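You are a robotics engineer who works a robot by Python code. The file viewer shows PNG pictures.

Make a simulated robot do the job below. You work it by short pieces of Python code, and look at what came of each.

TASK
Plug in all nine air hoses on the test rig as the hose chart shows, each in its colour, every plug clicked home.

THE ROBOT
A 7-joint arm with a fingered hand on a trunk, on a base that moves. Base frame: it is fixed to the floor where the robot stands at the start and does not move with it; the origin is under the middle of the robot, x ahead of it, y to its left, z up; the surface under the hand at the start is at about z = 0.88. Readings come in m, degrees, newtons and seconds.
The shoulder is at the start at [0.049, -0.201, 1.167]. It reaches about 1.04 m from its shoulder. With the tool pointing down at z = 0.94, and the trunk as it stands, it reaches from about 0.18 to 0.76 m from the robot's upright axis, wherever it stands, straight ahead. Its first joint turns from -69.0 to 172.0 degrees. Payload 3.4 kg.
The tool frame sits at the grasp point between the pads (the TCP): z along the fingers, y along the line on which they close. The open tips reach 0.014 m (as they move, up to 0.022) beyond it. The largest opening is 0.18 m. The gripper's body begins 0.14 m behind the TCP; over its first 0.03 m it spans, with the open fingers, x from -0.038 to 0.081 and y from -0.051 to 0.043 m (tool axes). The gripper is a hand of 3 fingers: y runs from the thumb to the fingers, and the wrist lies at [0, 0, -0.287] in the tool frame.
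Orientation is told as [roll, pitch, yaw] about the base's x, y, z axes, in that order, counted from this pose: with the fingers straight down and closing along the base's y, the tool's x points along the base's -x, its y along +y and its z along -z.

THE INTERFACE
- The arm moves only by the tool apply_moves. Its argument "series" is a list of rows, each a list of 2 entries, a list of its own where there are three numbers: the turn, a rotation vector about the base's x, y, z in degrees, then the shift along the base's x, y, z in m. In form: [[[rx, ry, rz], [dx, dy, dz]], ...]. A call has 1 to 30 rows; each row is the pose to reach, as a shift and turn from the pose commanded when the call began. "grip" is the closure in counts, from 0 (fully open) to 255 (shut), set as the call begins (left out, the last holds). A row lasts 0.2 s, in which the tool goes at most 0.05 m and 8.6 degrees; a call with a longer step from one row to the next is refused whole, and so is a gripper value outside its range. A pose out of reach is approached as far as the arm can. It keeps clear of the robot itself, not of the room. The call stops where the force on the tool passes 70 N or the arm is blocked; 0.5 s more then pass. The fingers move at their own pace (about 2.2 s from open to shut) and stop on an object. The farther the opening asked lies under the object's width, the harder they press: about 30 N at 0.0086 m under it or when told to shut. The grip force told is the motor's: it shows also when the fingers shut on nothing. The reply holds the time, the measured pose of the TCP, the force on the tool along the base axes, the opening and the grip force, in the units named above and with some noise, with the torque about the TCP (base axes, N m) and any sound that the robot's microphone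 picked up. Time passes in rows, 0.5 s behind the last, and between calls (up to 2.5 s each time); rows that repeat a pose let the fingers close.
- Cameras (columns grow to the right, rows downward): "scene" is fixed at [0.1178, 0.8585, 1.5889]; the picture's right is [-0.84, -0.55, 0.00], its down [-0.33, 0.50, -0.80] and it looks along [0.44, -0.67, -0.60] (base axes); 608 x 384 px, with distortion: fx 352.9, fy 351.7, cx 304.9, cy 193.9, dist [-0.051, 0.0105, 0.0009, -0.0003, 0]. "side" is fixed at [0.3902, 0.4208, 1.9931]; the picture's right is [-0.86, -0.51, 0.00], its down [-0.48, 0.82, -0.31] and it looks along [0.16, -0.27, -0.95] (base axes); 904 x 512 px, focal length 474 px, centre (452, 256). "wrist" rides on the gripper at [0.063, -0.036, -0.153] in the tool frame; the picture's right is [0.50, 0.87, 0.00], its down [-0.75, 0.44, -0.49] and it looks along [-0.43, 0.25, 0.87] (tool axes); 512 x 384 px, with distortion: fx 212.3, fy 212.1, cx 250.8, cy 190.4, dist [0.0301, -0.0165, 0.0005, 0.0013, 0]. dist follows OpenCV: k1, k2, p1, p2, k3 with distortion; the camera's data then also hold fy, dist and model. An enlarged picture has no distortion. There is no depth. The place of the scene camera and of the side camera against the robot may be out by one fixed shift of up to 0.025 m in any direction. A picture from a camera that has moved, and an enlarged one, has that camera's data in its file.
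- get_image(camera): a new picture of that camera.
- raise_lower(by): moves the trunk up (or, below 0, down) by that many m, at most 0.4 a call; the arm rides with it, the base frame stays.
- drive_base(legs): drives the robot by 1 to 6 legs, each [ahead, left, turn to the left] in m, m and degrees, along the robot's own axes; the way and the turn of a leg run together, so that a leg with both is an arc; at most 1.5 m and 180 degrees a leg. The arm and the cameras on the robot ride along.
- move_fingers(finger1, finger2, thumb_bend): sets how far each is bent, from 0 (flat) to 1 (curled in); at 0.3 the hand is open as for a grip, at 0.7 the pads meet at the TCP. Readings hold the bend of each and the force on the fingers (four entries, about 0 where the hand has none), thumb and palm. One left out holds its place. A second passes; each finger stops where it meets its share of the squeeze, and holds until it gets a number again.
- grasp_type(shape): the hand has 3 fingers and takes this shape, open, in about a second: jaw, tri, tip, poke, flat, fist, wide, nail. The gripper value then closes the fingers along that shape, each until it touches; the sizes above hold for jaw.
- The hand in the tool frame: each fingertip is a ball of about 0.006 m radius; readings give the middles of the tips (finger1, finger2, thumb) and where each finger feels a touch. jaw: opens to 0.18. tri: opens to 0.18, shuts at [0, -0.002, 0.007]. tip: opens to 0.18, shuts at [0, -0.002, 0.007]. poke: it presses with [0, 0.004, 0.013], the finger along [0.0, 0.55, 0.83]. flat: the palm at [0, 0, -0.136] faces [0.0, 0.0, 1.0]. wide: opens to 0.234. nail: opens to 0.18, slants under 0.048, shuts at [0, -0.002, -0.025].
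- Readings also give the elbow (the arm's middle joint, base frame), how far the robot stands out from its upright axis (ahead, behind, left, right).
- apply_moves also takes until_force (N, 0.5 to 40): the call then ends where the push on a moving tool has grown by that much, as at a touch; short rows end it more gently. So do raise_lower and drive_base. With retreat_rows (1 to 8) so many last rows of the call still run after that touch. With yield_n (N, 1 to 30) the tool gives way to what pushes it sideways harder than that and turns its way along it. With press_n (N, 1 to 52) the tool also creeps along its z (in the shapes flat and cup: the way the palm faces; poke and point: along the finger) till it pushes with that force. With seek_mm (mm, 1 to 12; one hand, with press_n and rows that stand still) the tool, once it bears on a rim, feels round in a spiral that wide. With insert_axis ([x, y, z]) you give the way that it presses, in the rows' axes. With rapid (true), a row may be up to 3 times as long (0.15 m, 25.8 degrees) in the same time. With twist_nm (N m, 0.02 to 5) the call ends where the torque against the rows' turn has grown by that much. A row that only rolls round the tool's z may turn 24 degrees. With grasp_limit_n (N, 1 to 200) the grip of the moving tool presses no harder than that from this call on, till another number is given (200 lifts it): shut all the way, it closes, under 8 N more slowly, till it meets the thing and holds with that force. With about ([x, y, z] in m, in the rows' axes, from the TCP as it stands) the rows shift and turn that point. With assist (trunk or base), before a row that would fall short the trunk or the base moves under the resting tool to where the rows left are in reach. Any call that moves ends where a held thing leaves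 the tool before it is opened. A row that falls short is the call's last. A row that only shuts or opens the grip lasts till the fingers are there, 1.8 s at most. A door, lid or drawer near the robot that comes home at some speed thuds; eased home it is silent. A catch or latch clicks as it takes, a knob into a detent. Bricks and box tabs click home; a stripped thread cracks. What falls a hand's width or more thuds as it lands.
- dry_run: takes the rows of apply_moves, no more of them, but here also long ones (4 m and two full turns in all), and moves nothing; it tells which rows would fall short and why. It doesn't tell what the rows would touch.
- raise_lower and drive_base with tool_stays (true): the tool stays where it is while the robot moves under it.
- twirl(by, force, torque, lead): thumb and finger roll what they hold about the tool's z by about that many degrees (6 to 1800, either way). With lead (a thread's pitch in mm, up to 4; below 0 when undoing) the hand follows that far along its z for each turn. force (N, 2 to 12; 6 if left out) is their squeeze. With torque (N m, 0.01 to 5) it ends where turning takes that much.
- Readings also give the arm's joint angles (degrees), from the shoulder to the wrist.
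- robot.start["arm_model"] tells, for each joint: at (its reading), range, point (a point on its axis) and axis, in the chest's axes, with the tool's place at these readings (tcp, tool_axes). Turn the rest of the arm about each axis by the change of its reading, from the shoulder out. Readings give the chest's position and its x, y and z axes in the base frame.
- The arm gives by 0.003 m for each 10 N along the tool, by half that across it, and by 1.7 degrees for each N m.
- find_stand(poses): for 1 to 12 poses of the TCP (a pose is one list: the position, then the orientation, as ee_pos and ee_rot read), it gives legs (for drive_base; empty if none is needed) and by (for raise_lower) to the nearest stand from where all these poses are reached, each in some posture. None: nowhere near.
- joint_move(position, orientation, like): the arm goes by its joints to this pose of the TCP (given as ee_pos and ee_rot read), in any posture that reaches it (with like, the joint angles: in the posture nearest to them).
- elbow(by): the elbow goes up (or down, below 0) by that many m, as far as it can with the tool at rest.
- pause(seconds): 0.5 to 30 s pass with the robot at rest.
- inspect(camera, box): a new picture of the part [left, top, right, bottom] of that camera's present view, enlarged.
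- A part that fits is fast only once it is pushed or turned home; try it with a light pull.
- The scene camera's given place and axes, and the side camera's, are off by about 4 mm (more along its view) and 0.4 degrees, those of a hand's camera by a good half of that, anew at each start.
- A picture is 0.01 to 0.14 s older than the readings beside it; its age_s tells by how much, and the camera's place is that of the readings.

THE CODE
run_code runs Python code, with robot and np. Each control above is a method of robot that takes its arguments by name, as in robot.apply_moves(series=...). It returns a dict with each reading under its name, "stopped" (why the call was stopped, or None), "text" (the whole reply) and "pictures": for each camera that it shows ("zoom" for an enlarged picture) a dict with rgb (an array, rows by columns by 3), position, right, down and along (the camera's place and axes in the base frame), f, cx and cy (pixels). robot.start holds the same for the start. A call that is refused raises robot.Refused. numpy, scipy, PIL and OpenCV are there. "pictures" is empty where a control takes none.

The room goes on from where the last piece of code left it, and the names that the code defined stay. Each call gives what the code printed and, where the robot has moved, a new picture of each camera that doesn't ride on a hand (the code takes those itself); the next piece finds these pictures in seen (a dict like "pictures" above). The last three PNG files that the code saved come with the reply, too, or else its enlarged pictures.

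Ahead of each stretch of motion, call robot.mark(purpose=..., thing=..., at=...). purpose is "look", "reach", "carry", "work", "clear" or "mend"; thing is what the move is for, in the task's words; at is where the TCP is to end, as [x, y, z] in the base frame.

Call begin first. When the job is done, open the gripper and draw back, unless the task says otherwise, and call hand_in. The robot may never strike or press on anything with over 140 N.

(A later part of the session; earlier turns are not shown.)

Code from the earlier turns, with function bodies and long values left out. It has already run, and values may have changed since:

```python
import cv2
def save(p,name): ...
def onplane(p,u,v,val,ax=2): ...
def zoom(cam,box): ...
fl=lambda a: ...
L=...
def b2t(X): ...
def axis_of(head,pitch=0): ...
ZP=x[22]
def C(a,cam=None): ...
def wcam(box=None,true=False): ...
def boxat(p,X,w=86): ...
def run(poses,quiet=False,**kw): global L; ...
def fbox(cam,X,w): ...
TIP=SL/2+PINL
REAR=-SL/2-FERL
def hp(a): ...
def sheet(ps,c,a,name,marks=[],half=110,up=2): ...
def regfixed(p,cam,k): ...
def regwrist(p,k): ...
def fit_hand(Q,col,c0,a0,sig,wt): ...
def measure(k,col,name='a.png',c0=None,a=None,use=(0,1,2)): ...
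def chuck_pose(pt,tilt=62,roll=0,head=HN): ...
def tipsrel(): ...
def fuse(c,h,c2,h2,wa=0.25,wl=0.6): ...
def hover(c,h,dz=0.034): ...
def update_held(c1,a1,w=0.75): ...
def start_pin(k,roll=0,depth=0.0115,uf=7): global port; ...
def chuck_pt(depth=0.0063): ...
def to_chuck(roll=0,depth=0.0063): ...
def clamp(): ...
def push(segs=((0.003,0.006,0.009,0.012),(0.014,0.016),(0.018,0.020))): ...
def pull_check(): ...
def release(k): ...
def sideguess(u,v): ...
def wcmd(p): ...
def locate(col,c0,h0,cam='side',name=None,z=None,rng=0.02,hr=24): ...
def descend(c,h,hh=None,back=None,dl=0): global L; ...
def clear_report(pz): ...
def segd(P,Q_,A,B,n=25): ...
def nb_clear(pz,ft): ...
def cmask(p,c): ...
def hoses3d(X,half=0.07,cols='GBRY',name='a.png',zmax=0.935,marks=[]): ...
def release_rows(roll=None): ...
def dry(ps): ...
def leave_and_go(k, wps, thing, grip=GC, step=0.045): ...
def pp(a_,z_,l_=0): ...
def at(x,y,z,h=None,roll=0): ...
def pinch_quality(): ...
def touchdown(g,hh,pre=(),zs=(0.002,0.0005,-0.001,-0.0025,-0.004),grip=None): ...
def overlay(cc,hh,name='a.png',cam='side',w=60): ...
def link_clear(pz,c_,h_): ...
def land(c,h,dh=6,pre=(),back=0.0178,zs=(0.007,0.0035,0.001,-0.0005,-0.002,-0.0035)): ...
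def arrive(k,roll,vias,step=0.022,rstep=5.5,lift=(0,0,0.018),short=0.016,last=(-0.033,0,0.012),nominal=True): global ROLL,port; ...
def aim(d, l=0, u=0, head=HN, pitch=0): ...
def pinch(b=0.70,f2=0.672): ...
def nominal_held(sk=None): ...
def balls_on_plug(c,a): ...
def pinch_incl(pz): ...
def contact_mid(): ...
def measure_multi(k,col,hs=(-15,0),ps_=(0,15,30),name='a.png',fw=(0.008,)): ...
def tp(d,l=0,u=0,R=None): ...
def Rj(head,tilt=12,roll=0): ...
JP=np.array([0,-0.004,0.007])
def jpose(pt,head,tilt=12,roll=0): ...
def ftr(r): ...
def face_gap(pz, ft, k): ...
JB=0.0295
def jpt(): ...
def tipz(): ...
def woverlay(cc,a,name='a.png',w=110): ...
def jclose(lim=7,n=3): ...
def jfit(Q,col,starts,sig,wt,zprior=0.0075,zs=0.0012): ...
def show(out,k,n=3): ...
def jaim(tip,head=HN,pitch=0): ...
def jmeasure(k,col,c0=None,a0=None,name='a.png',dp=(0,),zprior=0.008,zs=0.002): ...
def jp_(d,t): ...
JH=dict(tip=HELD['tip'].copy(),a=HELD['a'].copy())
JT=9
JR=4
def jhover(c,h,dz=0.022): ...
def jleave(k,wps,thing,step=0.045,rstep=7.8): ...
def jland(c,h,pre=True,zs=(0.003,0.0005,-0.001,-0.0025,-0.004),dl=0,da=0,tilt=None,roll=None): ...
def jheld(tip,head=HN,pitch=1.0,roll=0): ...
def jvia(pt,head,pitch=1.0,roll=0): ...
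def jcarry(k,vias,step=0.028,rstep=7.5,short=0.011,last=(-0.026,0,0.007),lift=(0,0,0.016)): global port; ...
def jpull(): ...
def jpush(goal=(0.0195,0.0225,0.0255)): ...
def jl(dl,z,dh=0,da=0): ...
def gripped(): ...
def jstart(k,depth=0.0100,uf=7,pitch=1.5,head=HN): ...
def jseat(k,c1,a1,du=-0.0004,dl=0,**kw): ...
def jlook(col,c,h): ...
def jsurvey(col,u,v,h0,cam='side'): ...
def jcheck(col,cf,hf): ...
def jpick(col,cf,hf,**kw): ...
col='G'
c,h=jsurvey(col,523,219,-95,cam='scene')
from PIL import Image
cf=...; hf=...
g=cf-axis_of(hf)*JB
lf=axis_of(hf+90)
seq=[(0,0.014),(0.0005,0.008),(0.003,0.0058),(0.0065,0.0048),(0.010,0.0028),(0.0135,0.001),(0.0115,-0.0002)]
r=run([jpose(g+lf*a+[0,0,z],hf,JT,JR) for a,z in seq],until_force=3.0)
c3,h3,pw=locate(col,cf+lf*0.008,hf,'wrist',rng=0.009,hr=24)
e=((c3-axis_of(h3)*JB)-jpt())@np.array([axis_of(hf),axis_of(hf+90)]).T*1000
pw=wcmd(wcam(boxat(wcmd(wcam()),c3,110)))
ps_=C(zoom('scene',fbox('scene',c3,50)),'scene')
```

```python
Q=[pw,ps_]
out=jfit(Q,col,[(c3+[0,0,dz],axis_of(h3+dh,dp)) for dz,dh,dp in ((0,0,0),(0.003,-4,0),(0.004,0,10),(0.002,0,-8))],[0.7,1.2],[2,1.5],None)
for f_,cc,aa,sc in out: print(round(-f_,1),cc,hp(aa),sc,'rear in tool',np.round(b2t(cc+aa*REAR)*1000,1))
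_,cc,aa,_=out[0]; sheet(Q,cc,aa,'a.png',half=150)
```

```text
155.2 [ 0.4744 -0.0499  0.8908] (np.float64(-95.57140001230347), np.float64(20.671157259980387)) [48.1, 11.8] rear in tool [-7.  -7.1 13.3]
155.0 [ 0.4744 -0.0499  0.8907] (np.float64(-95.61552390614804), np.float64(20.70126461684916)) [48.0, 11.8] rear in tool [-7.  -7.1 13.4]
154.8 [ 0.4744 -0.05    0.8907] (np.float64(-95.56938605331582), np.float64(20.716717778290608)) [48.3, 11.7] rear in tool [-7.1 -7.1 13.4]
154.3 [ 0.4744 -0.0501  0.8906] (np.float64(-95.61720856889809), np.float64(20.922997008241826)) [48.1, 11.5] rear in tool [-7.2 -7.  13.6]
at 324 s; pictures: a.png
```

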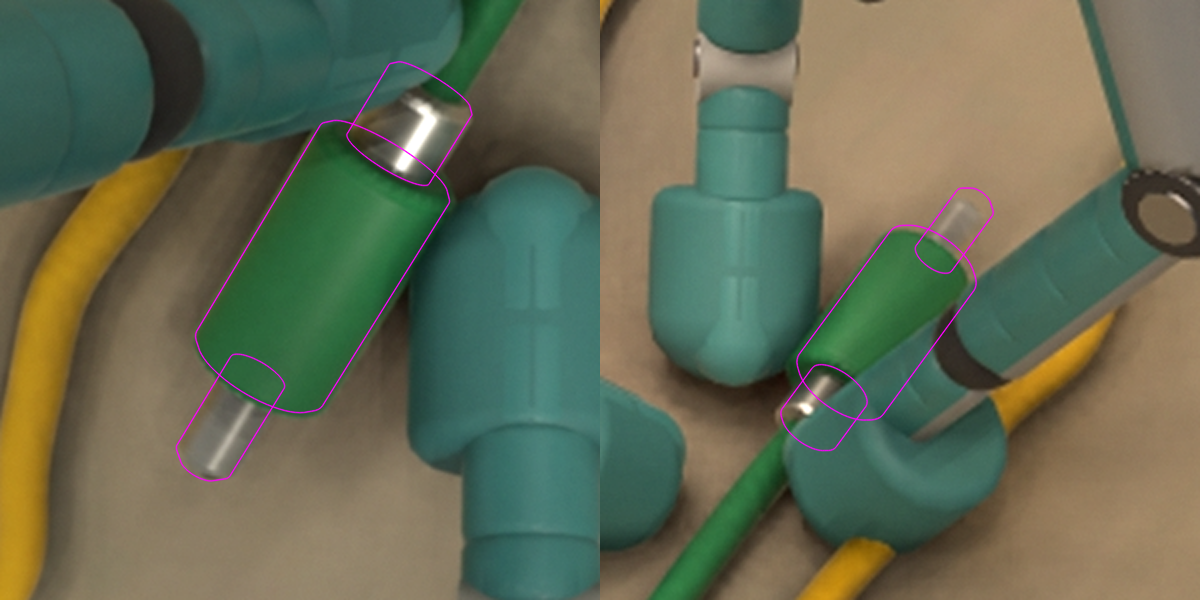

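```python
g2=jpt()-lf*0.003-axis_of(hf)*0.0012; g2[2]=0.8892
r=run([jpose((g2+jpt())/2+[0,0,0.0006],hf-1,JT,JR),jpose(g2,hf-2,JT,JR)],until_force=3.0); print(tipz(),L.get('touch'))
def jfit3(c0,h0):
    pw=wcmd(wcam(boxat(wcmd(wcam()),c0,110))); ps_=C(zoom('scene',fbox('scene',c0,50)),'scene'); Q=[pw,ps_]
    out=jfit(Q,col,[(c0+[0,0,dz],axis_of(h0+dh,dp)) for dz,dh,dp in ((0,0,0),(0.003,0,14))],[0.7,1.2],[2,1.5],None)
    for f_,cc,aa,sc in out: print(round(-f_,1),cc,np.round(hp(aa),1),sc,'rear in tool',np.round(b2t(cc+aa*REAR)*1000,1))
    _,cc,aa,_=out[0]; sheet(Q,cc,aa,'a.png',half=150); return cc,aa
cc,aa=jfit3(np.array([cc[0],cc[1],0.8878]),-95)
```

```text
t: 324.6; ee_pos: [0.4828, -0.0211, 0.896]; ee_rot: [3.9, -9.1, -93.8]; force: [1.5, 0.1, 3.4]; ft_torque: [-0.01, -0.01, -0.02]; width: 0.015; grasp_force: 0.0; bend: [0.66, 0.66, 0.67]; finger forces: [1.6, 0.1, 0.1, 0.0, 1.6, 0.0]; fingertips: [[0.012, 0.0076, 0.0074], [-0.0126, 0.0078, 0.0076], [-0.0004, -0.0139, 0.0074]]; joint angles: [102.3, 78.3, -98.3, 130.4, 81.6, -93.5, 55.6]
   >> touch: [[0.0148, 0.0052, 0.0149], -, [0.0035, -0.0164, 0.0153]] | joints allow a turn about the tool's z of: [110.0, -220.0]
[5.8 9.5 6.3] [[0.0148, 0.0052, 0.0149], None, [0.0035, -0.0164, 0.0153]]
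143.3 [ 0.4748 -0.0504  0.8885] [-90.3   1.4] [42.6, 9.9] rear in tool [-8.  -4.9  9.4]
141.0 [ 0.4754 -0.0517  0.8874] [-90.6   2.6] [33.0, 11.4] rear in tool [-9.  -4.2 11.2]
at 325 s; pictures: scene, side, a.png
```

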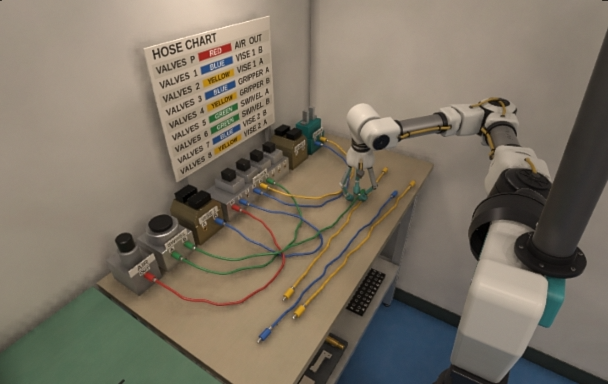

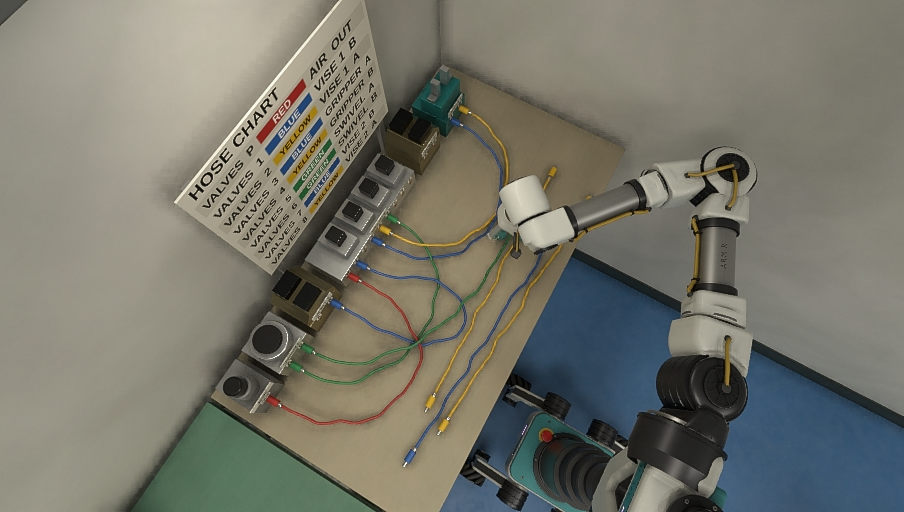

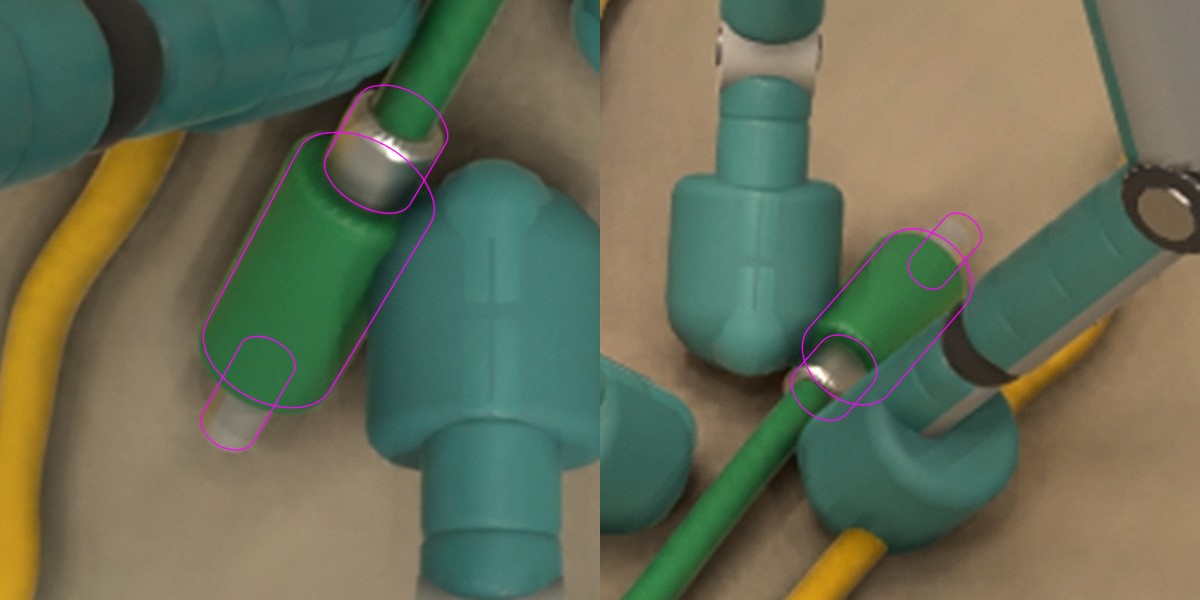

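```python
jclose(n=2); k='6'
if gripped():
    res=jcarry(k,[([0.482,-0.02,0.94],-86),([0.55,0.02,0.968],-45),([0.645,0.069,0.955],-6)],step=0.032)
    if res: c1,a1,Q=res
```

```text
t: 325.7; ee_pos: [0.4795, -0.0199, 0.8962]; ee_rot: [3.9, -8.9, -93.8]; force: [0.0, 0.3, 3.1]; ft_torque: [0.0, 0.05, 0.01]; width: 0.0036; grasp_force: 6.7; bend: [0.68, 0.67, 0.7]; finger forces: [0.5, 1.8, 0.0, 0.0, 2.9, 0.0]; fingertips: [[0.0079, 0.0044, 0.0086], [-0.0101, 0.0072, 0.0073], [0.0002, -0.0104, 0.0074]]; joint angles: [102.3, 78.3, -98.3, 130.4, 81.8, -93.6, 55.6]
   >> mean force: [-0.57, 0.18, 3.78] | touch: [[0.0098, 0.002, 0.0149], [-0.0105, 0.0029, 0.0093], [0.0038, -0.0119, 0.0159]] | joints allow a turn about the tool's z of: [110.0, -220.0]
tip heights [5.3 9.6 6.7]
jaw gap 14.8 OK
16 rows
t: 329.6; ee_pos: [0.6868, 0.0742, 0.9364]; ee_rot: [0.4, -11.6, -6.7]; force: [1.4, -0.2, 0.3]; ft_torque: [-0.02, -0.01, 0.03]; width: 0.0037; grasp_force: 3.1; bend: [0.68, 0.7, 0.7]; finger forces: [0.0, 0.3, 0.0, 0.0, 0.0, 0.0]; fingertips: [[0.0073, 0.0056, 0.0074], [-0.0039, 0.0061, 0.0059], [0.0003, -0.0093, 0.008]]; joint angles: [103.6, 53.4, -96.4, 100.2, 85.6, -82.5, -35.9]
   >> touch: [-, [-0.0083, 0.0026, 0.0086], -] | joints allow a turn about the tool's z of: [210.0, -130.0]
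elbow [0.3093, -0.1074, 1.2126]
  wrist reg 6 0.2 0.0 (77) | 7 0.1 0.0 (92)
133.0 tip [-9.1 -3.7  4.5] rear [-53.7  -0.7  -0. ] head -3.0 pitch 5.8 [46.0, 12.9, 14.1] | rear in tool [-9.9 -0.3 13.9]
132.8 tip [-9.2 -3.7  4.4] rear [-53.8  -0.7   0.1] head -3.0 pitch 5.5 [45.9, 12.8, 14.3] | rear in tool [-9.9 -0.3 13.7]
at 330 s; pictures: scene, side, b.png, c.png, a.png
```

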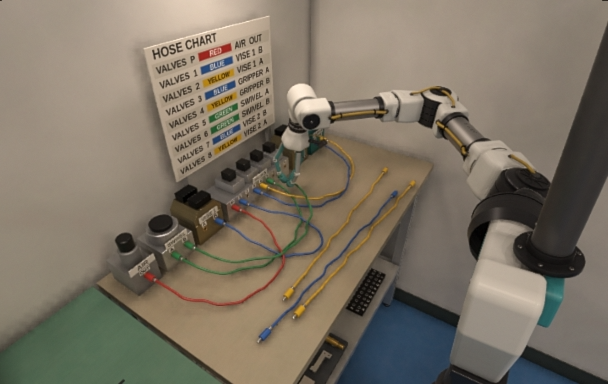

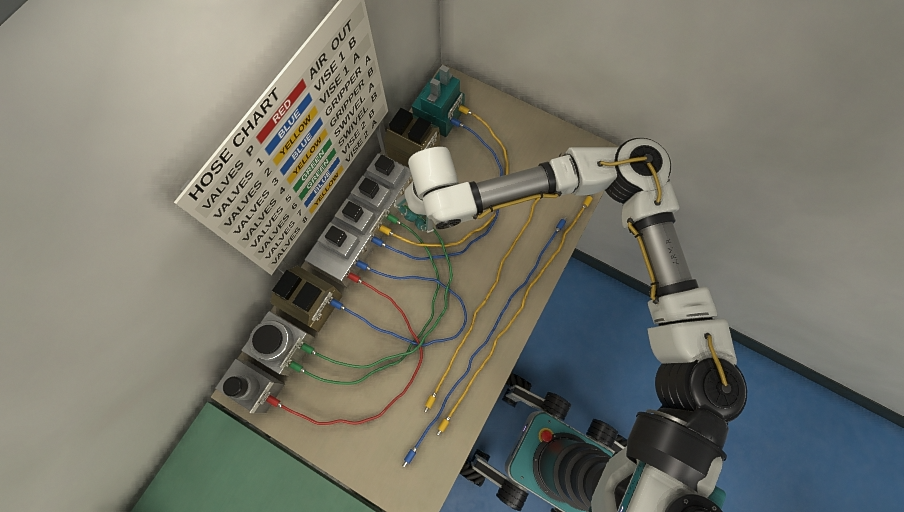

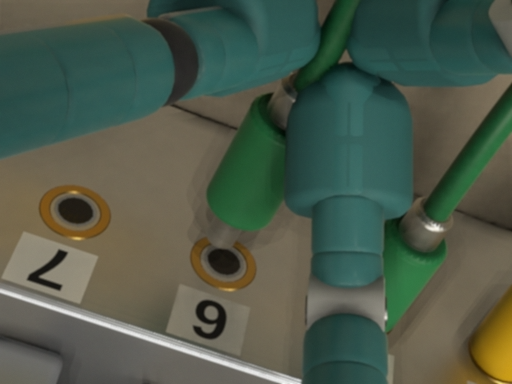

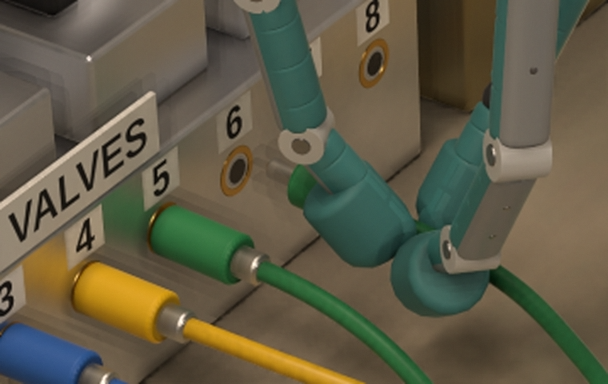

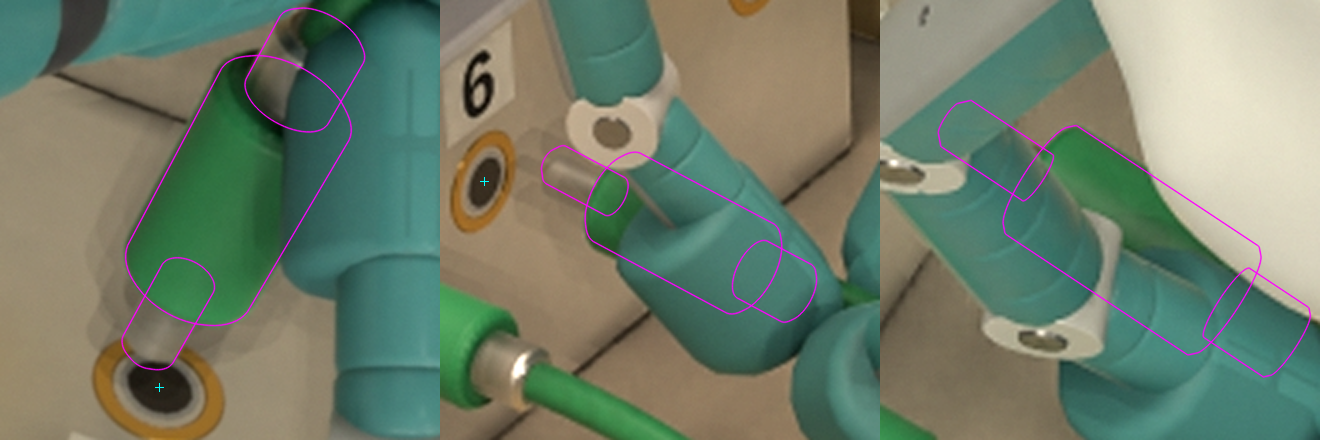

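```python
ok=jseat(k,c1,a1,du=-0.0003)
```

```text
len 44.9 head -3.0 pitch 5.8 | in hand: tip [ 44.9 -24.8  35.5] skew -33.9 nose 38.5
t: 331.6; ee_pos: [0.7044, 0.0736, 0.9375]; ee_rot: [0.1, -7.2, -3.1]; force: [-7.1, -0.7, 1.2]; ft_torque: [0.0, 0.06, -0.04]; width: 0.0035; grasp_force: 6.9; bend: [0.69, 0.7, 0.7]; finger forces: [0.0, 1.5, 0.0, 0.1, 0.0, 0.1]; fingertips: [[0.0082, 0.0053, 0.0073], [-0.0034, 0.0059, 0.0061], [0.0003, -0.0093, 0.008]]; joint angles: [103.2, 48.2, -95.4, 90.2, 90.0, -85.5, -44.7]
   >> touch: [-, [-0.007, 0.0031, 0.0079], -] | joints allow a turn about the tool's z of: [210.0, -120.0]
tips [[-53.4, 6.4, 4.2], [-42.0, 6.2, 6.9], [-46.5, -8.8, 4.5]] lag [-0.2 -0.5  0.8]
commanded depth 10.0
t: 332.9; ee_pos: [0.7111, 0.0734, 0.9341]; ee_rot: [0.2, -9.8, -3.0]; force: [-11.1, -0.8, -1.4]; ft_torque: [-0.01, 0.06, -0.07]; width: 0.0034; grasp_force: 29.9; bend: [0.7, 0.72, 0.69]; finger forces: [0.0, 0.1, 0.0, 0.0, 0.1, 0.0]; fingertips: [[0.0067, 0.0035, 0.0068], [0.003, 0.0038, 0.0029], [-0.0002, -0.0074, 0.0071]]; joint angles: [102.6, 48.9, -95.4, 91.5, 87.7, -83.4, -43.9]
   >> joints allow a turn about the tool's z of: [210.0, -120.0] | heard: snap
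tips [[-45.1, 4.1, 1.3], [-42.1, 4.2, 5.7], [-39.0, -7.2, 2.1]] lag [-2.5 -0.9 -2.3]
snap True
pull 6.3 N after 12.7 mm []
holds True
at 334 s; pictures: scene, side, a.png, b.png, c.png
```

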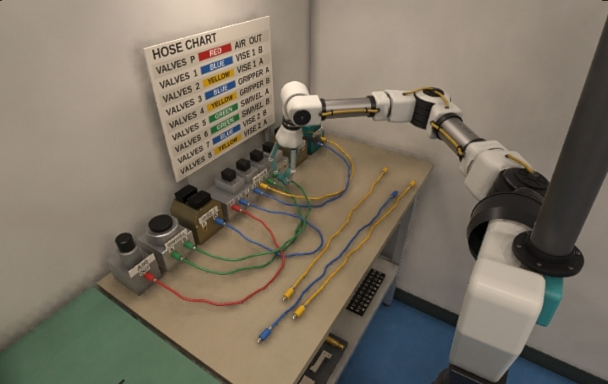

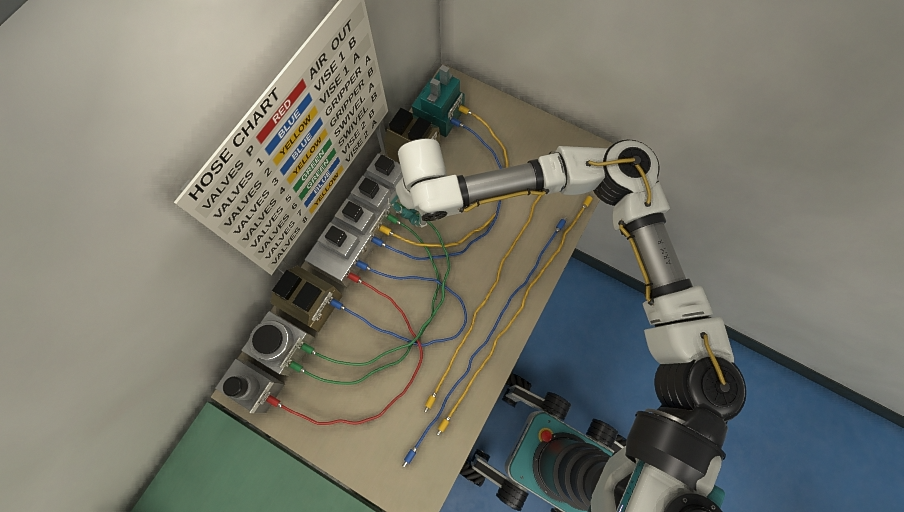

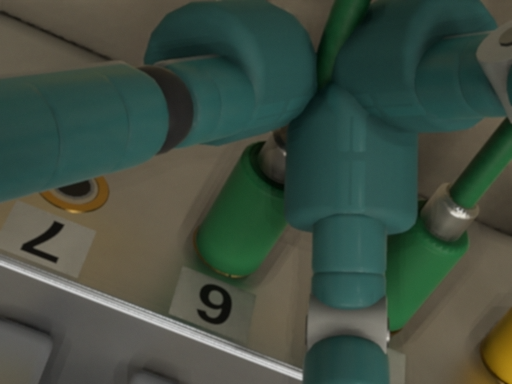

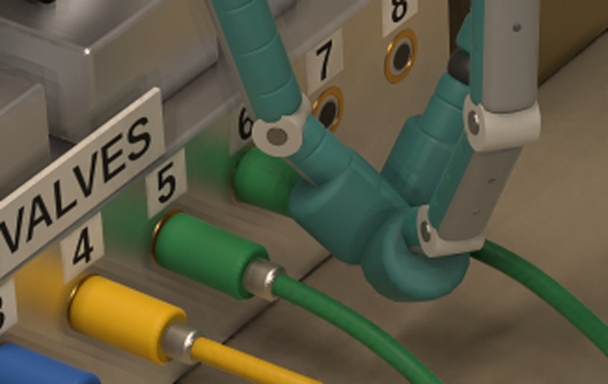

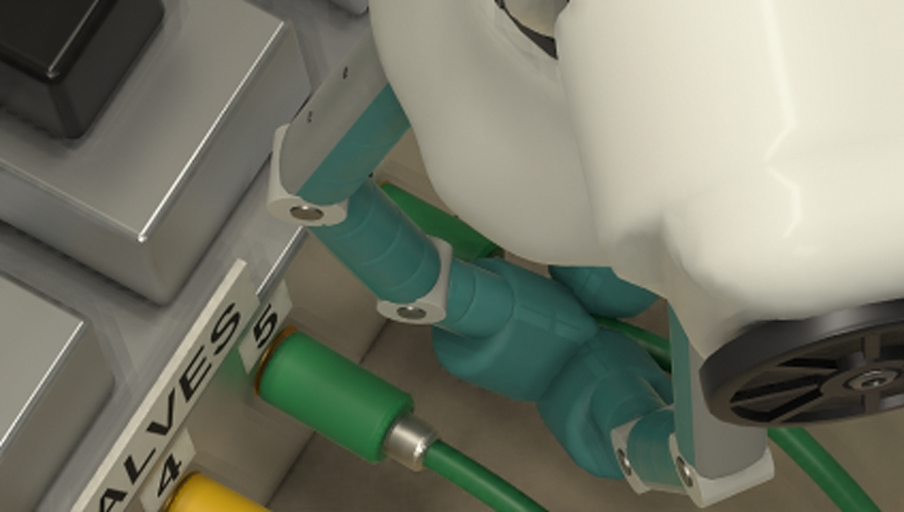

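```python
col='Y'
c,h=jsurvey(col,431,403,92)
print(c,h)
```

```text
side centre [0.4413 0.4227 0.8878] d [ 2.5 -1.4] head 92.1 score 53.2
[0.4413 0.4227 0.8878] 92.06150201175865
at 334 s; pictures: c.png, b.png
```

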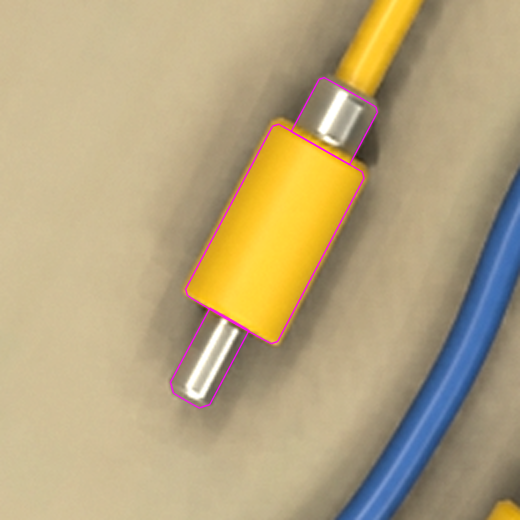

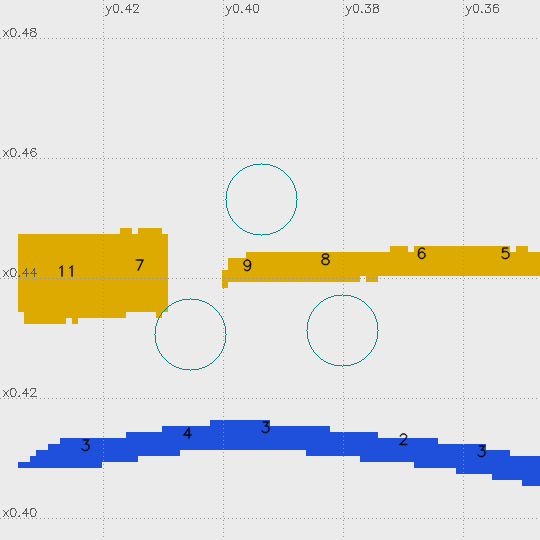

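```python
r=jleave('6',[jpose([0.63,0.13,0.985],14,JT,0),jpose([0.49,0.32,0.972],70,JT,JR),jhover(c,h)],'yellow hose plug')
if r is not None:
    cf,hf=jlook(col,c,h); print(cf,hf)
```

```text
released [0.0, -0.5, -0.8] [0.0, 0.0, 0.1, 0.0, 0.0, 0.0] None
t: 339.5; ee_pos: [0.4398, 0.3877, 0.9168]; ee_rot: [4.0, -9.1, 91.6]; force: [0.2, 0.6, 0.1]; ft_torque: [-0.03, -0.02, -0.01]; width: 0.0175; grasp_force: 0.1; bend: [0.66, 0.66, 0.66]; finger forces: [0.0, 0.0, 0.0, 0.0, 0.0, 0.0]; fingertips: [[0.0121, 0.0068, 0.0069], [-0.0132, 0.0067, 0.0069], [0.0002, -0.0153, 0.0069]]; joint angles: [100.2, 35.4, -89.7, 129.8, 98.6, -80.7, -87.5]
   >> joints allow a turn about the tool's z of: [300.0, -80.0]
elbow [0.3897, -0.0145, 1.2038]
wrist centre [0.4406 0.4225 0.8878] d [-0.7 -0.2] head 91.4 score 47.1
[0.4408 0.4225 0.8878] 91.74146701443193
at 339 s; pictures: scene, side, a.png
```

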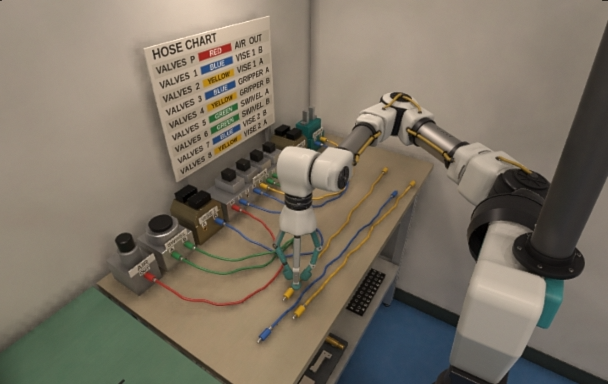

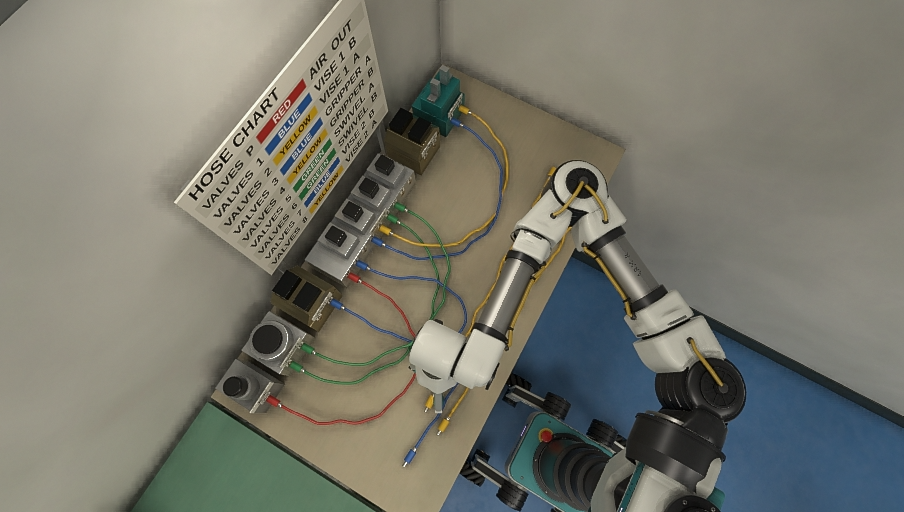

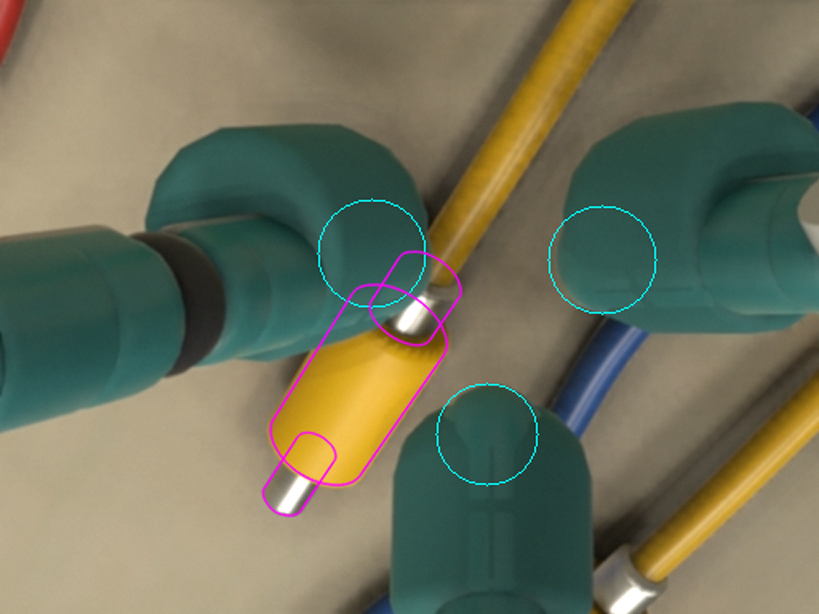

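```python
k='V1A'
if jpick(col,cf,hf):
    res=jcarry(k,[([0.448,0.393,0.94],86),([0.54,0.392,0.972],42),([0.645,0.393,0.955],5)],step=0.032)
    if res: c1,a1,Q=res
```

```text
down: cmd z 0.8883 tip heights [5.8 9.8 6.1] fingers [1.5, 0.0, 0.0, 0.1, 0.1, 0.0] force [0.3, 0.1, 1.1] [[0.0141, 0.0035, 0.0141], None, None] True
wrist centre [0.4412 0.4217 0.8878] d [ 0.5 -0.8] head 92.0 score 49.3
grip point wanted - now [-0.8 -0.6]
t: 343.4; ee_pos: [0.4408, 0.3918, 0.8956]; ee_rot: [3.8, -9.3, 91.0]; force: [-0.5, -0.6, 2.1]; ft_torque: [-0.01, -0.04, 0.01]; width: 0.0036; grasp_force: 3.2; bend: [0.68, 0.7, 0.7]; finger forces: [0.3, 2.1, 0.0, 0.0, 0.9, 0.0]; fingertips: [[0.0075, 0.006, 0.0078], [-0.004, 0.006, 0.0057], [-0.0003, -0.0089, 0.0075]]; joint angles: [98.8, 35.0, -92.0, 130.0, 95.6, -78.8, -86.5]
   >> mean force: [0.19, -0.64, 1.58] | touch: [[0.01, 0.0026, 0.0152], [-0.0078, 0.0027, 0.0081], [0.0045, -0.0099, 0.0148]] | joints allow a turn about the tool's z of: [260.0, -80.0]
tip heights [5.6 9.5 6.2]
jaw gap 14.9 OK
17 rows
t: 347.6; ee_pos: [0.6801, 0.3949, 0.9376]; ee_rot: [0.3, -11.7, -7.0]; force: [-0.5, 0.3, -1.4]; ft_torque: [-0.01, 0.0, -0.01]; width: 0.0027; grasp_force: 3.1; bend: [0.69, 0.7, 0.7]; finger forces: [0.0, 1.8, 0.0, 0.0, 0.1, 0.0]; fingertips: [[0.008, 0.0053, 0.0082], [-0.0042, 0.0058, 0.0056], [-0.0003, -0.0089, 0.0075]]; joint angles: [104.2, 18.9, -97.1, 93.6, 86.5, -83.6, -7.9]
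   >> touch: [-, [-0.0084, 0.0056, 0.011], -] | joints allow a turn about the tool's z of: [180.0, -160.0]
elbow [0.4284, 0.0848, 1.2317]
  wrist reg V1A -0.3 -1.8 (75)
76.9 tip [-9.3  1.4  0.1] rear [-54.2   1.3  -1.3] head 1.1 pitch 1.7 [33.7, 5.2, 0.0] | rear in tool [-9.   1.5 15. ]
76.8 tip [-9.4  1.4  0.1] rear [-54.2   1.3  -1.2] head 1.1 pitch 1.6 [33.6, 5.1, 0.0] | rear in tool [-9.   1.6 14.9]
at 348 s; pictures: scene, side, b.png, c.png, a.png
```

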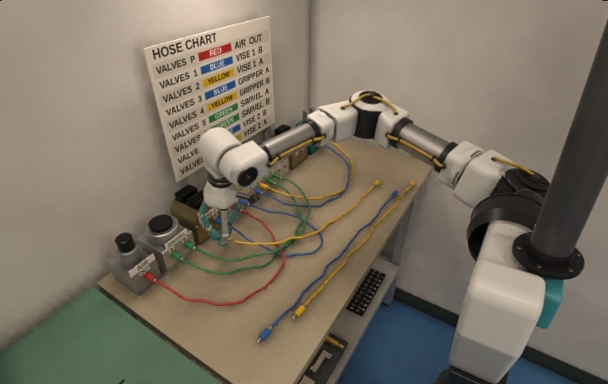

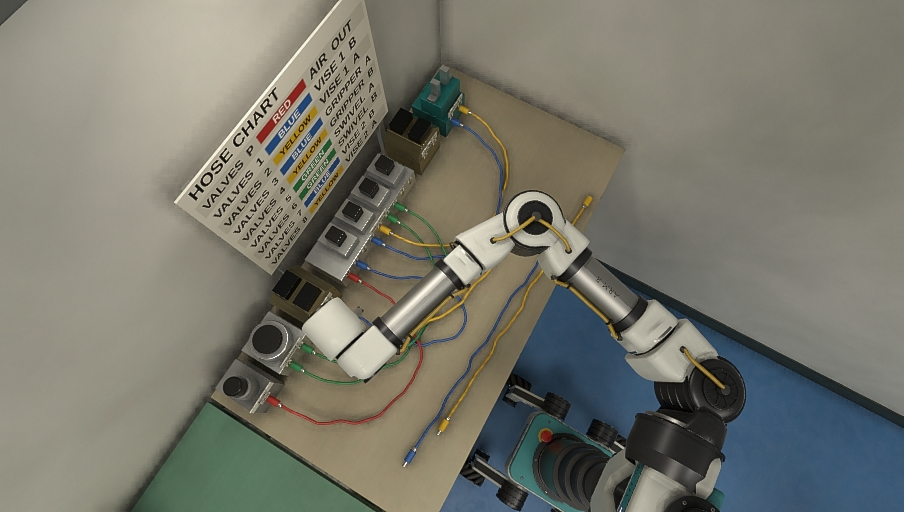

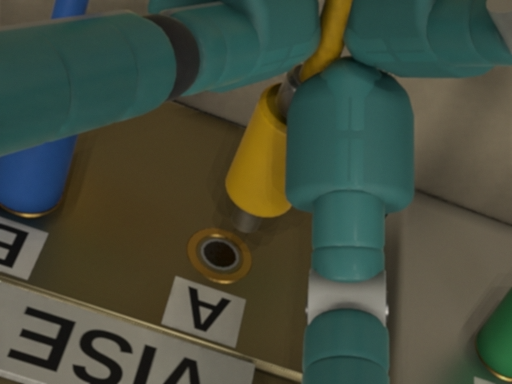

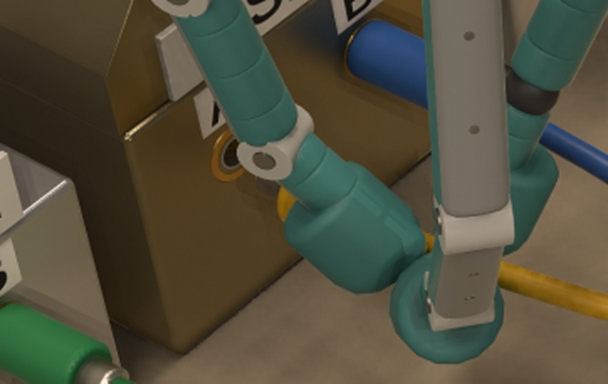

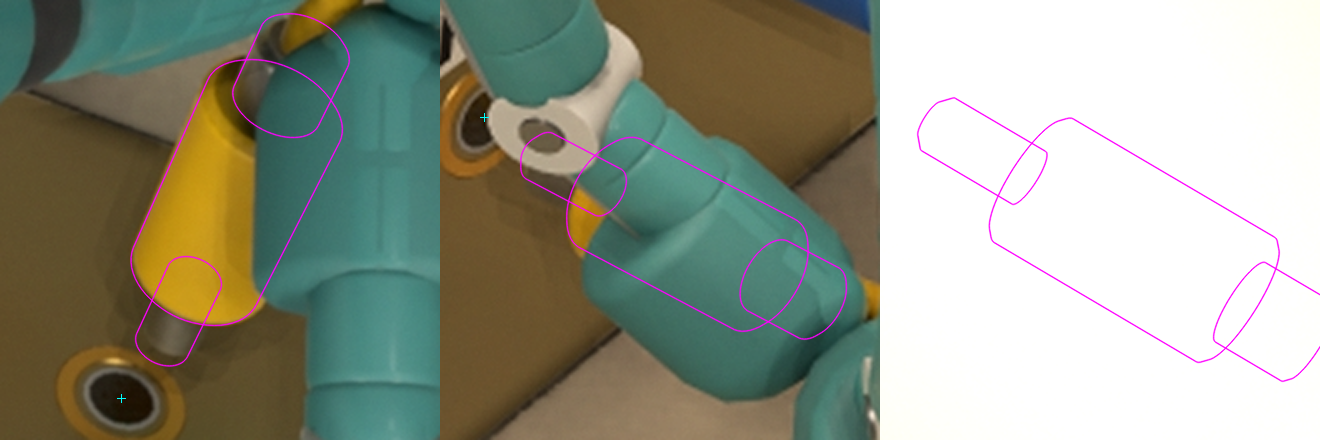

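```python
ok=jseat(k,c1,a1,du=-0.0003)
```

```text
len 44.9 head 1.1 pitch 1.7 | in hand: tip [ 48.8 -19.6  33.6] skew -27.2 nose 36.4
t: 349.4; ee_pos: [0.6975, 0.3938, 0.9358]; ee_rot: [0.3, -10.9, -6.8]; force: [-4.0, 0.0, 0.1]; ft_torque: [0.02, 0.04, -0.01]; width: 0.0027; grasp_force: 6.4; bend: [0.69, 0.7, 0.7]; finger forces: [0.0, 2.4, 0.1, 0.0, 0.1, 0.0]; fingertips: [[0.0079, 0.0036, 0.0081], [-0.0026, 0.0055, 0.0056], [-0.0003, -0.0089, 0.0075]]; joint angles: [103.6, 17.2, -96.5, 88.2, 87.5, -83.8, -11.7]
   >> touch: [-, [-0.0072, 0.003, 0.0099], -] | joints allow a turn about the tool's z of: [180.0, -160.0]
tips [[-53.3, 5.0, 1.3], [-43.3, 5.5, 5.7], [-47.1, -8.5, 3.3]] lag [-0.9  0.5 -1.4]
commanded depth 10.0
t: 350.8; ee_pos: [0.702, 0.3932, 0.9361]; ee_rot: [0.6, -13.8, -7.1]; force: [-14.1, -2.6, -0.5]; ft_torque: [-0.03, 0.14, -0.05]; width: 0.003; grasp_force: 30.4; bend: [0.69, 0.73, 0.69]; finger forces: [0.0, 0.1, 0.1, 0.0, 0.1, 0.1]; fingertips: [[0.0075, 0.0042, 0.0069], [0.0058, 0.0037, 0.0031], [0.0, -0.0068, 0.0069]]; joint angles: [103.4, 17.8, -97.2, 90.0, 84.3, -82.4, -9.8]
   >> joints allow a turn about the tool's z of: [180.0, -160.0]
tips [[-48.1, 4.9, 2.5], [-47.5, 4.3, 6.6], [-42.4, -7.0, 4.2]] lag [-5.5 -0.2 -0.8]
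t: 351.8; ee_pos: [0.7071, 0.3939, 0.9366]; ee_rot: [0.6, -13.7, -7.2]; force: [-13.6, -1.4, -0.4]; ft_torque: [-0.04, 0.11, -0.03]; width: 0.003; grasp_force: 28.5; bend: [0.69, 0.73, 0.69]; finger forces: [0.0, 0.0, 0.0, 0.1, 0.0, 0.1]; fingertips: [[0.0075, 0.0042, 0.0069], [0.0056, 0.0029, 0.0024], [-0.0004, -0.0086, 0.0072]]; joint angles: [103.3, 17.5, -97.2, 89.1, 84.4, -82.4, -10.3]
   >> joints allow a turn about the tool's z of: [180.0, -160.0] | heard: snap
tips [[-43.0, 5.5, 3.0], [-42.5, 4.1, 7.9], [-37.1, -8.2, 4.5]] lag [-3.4  0.4 -0.3]
snap True
pull 5.3 N after 14.5 mm []
holds True
at 353 s; pictures: scene, side, a.png, b.png, c.png
```

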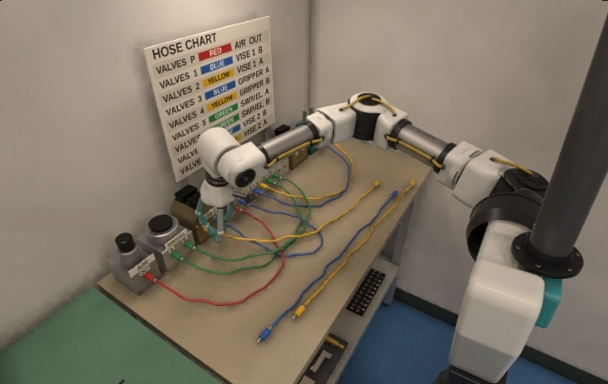

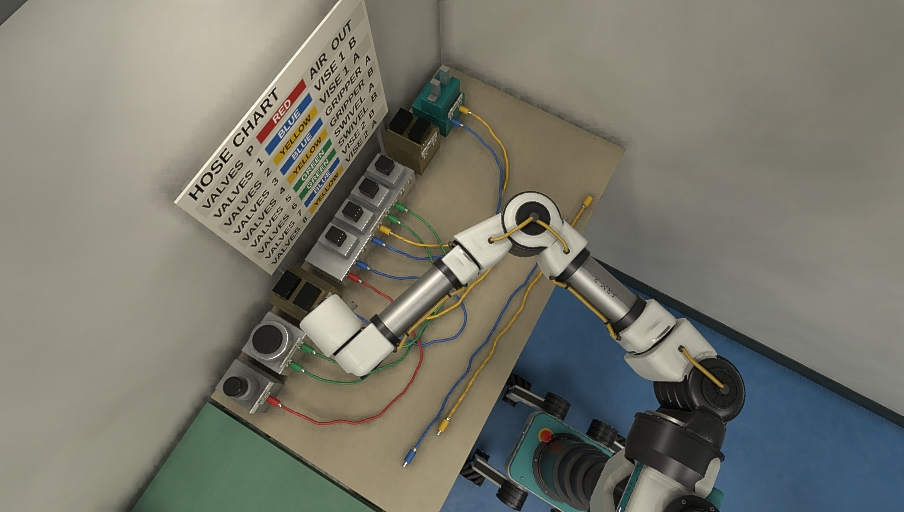

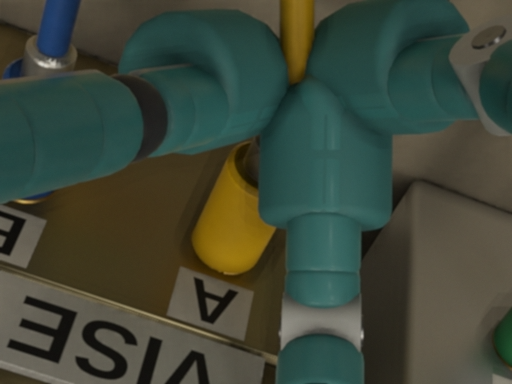

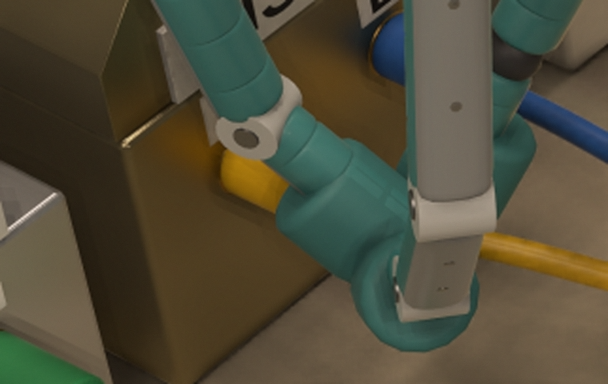

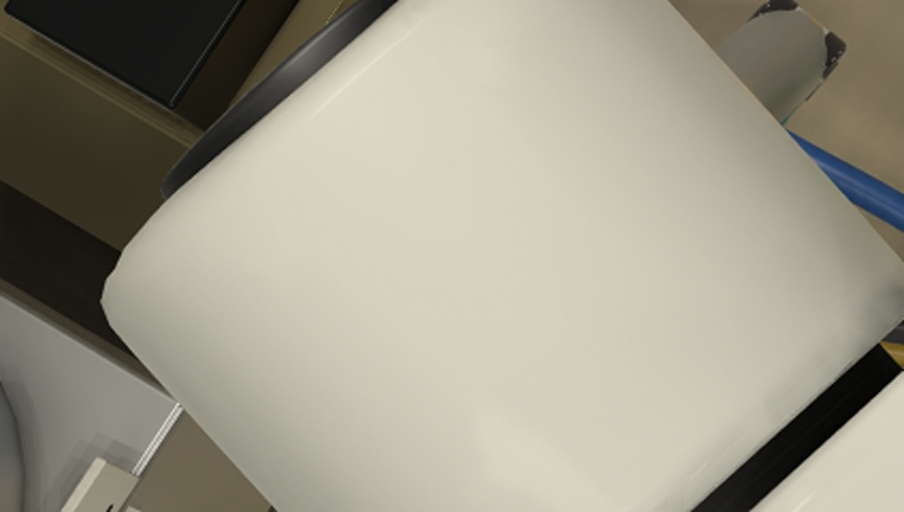

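```python
pz=C(zoom('scene',[346,160,410,210]),'scene'); save(pz,'a.png')
M=cmask(pz,'Y').astype(np.uint8); dt=cv2.distanceTransform(M,cv2.DIST_L2,3)
H,W=dt.shape; sub=dt.copy(); sub[:,int(W*0.75):]=0
v,u=np.unravel_index(sub.argmax(),sub.shape); print(u,v,sub.max()); c0=onplane(pz,u,v,ZP); print(c0)
c,h,_=locate(col,c0,-92,'scene',name='c.png'); print(c,h)
```

```text
295 182 16.0173
[ 0.4539 -0.1247  0.8878]
scene centre [ 0.4545 -0.1196  0.8878] d [0.6 5.1] head -95.0 score 47.1
[ 0.4545 -0.1196  0.8878] -94.99959869475353
at 353 s; pictures: a.png, c.png
```

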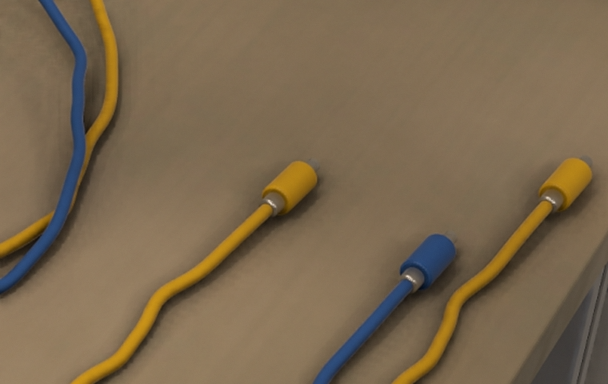

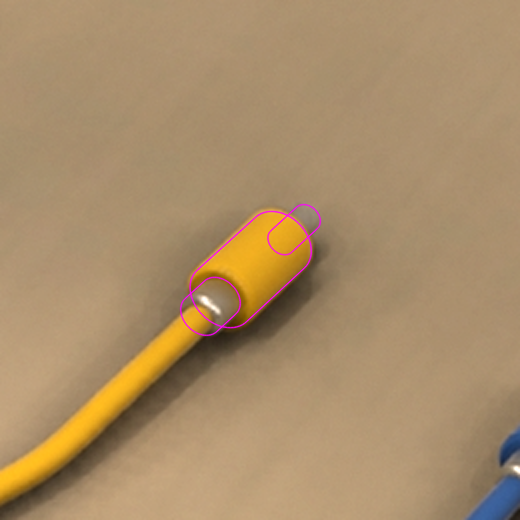

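```python
r=jleave('V1A',[jpose([0.635,0.33,0.985],-12,JT,0),jpose([0.50,0.02,0.975],-72,JT,JR),jhover(c,h)],'yellow hose plug')
if r is not None:
    cf,hf=jlook(col,c,h); print(cf,hf)
```

```text
released [0.0, 0.2, 1.0] [0.0, 0.1, 0.0, 0.1, 0.0, 0.0] None
t: 357.9; ee_pos: [0.4628, -0.0868, 0.9162]; ee_rot: [4.2, -9.2, -95.7]; force: [0.9, 0.3, 0.2]; ft_torque: [0.0, 0.02, 0.01]; width: 0.0173; grasp_force: 0.1; bend: [0.66, 0.66, 0.66]; finger forces: [0.0, 0.1, 0.0, 0.1, 0.0, 0.1]; fingertips: [[0.0121, 0.007, 0.008], [-0.013, 0.0081, 0.0066], [-0.0002, -0.015, 0.0066]]; joint angles: [106.2, 85.9, -98.4, 128.4, 82.7, -95.8, 47.5]
   >> joints allow a turn about the tool's z of: [120.0, -210.0]
elbow [0.1158, -0.2004, 1.1799]
wrist centre [ 0.4543 -0.1208  0.8878] d [-0.2 -1.2] head -95.2 score 44.0
[ 0.4544 -0.1205  0.8878] -95.1227399822742
at 358 s; pictures: scene, side, a.png
```

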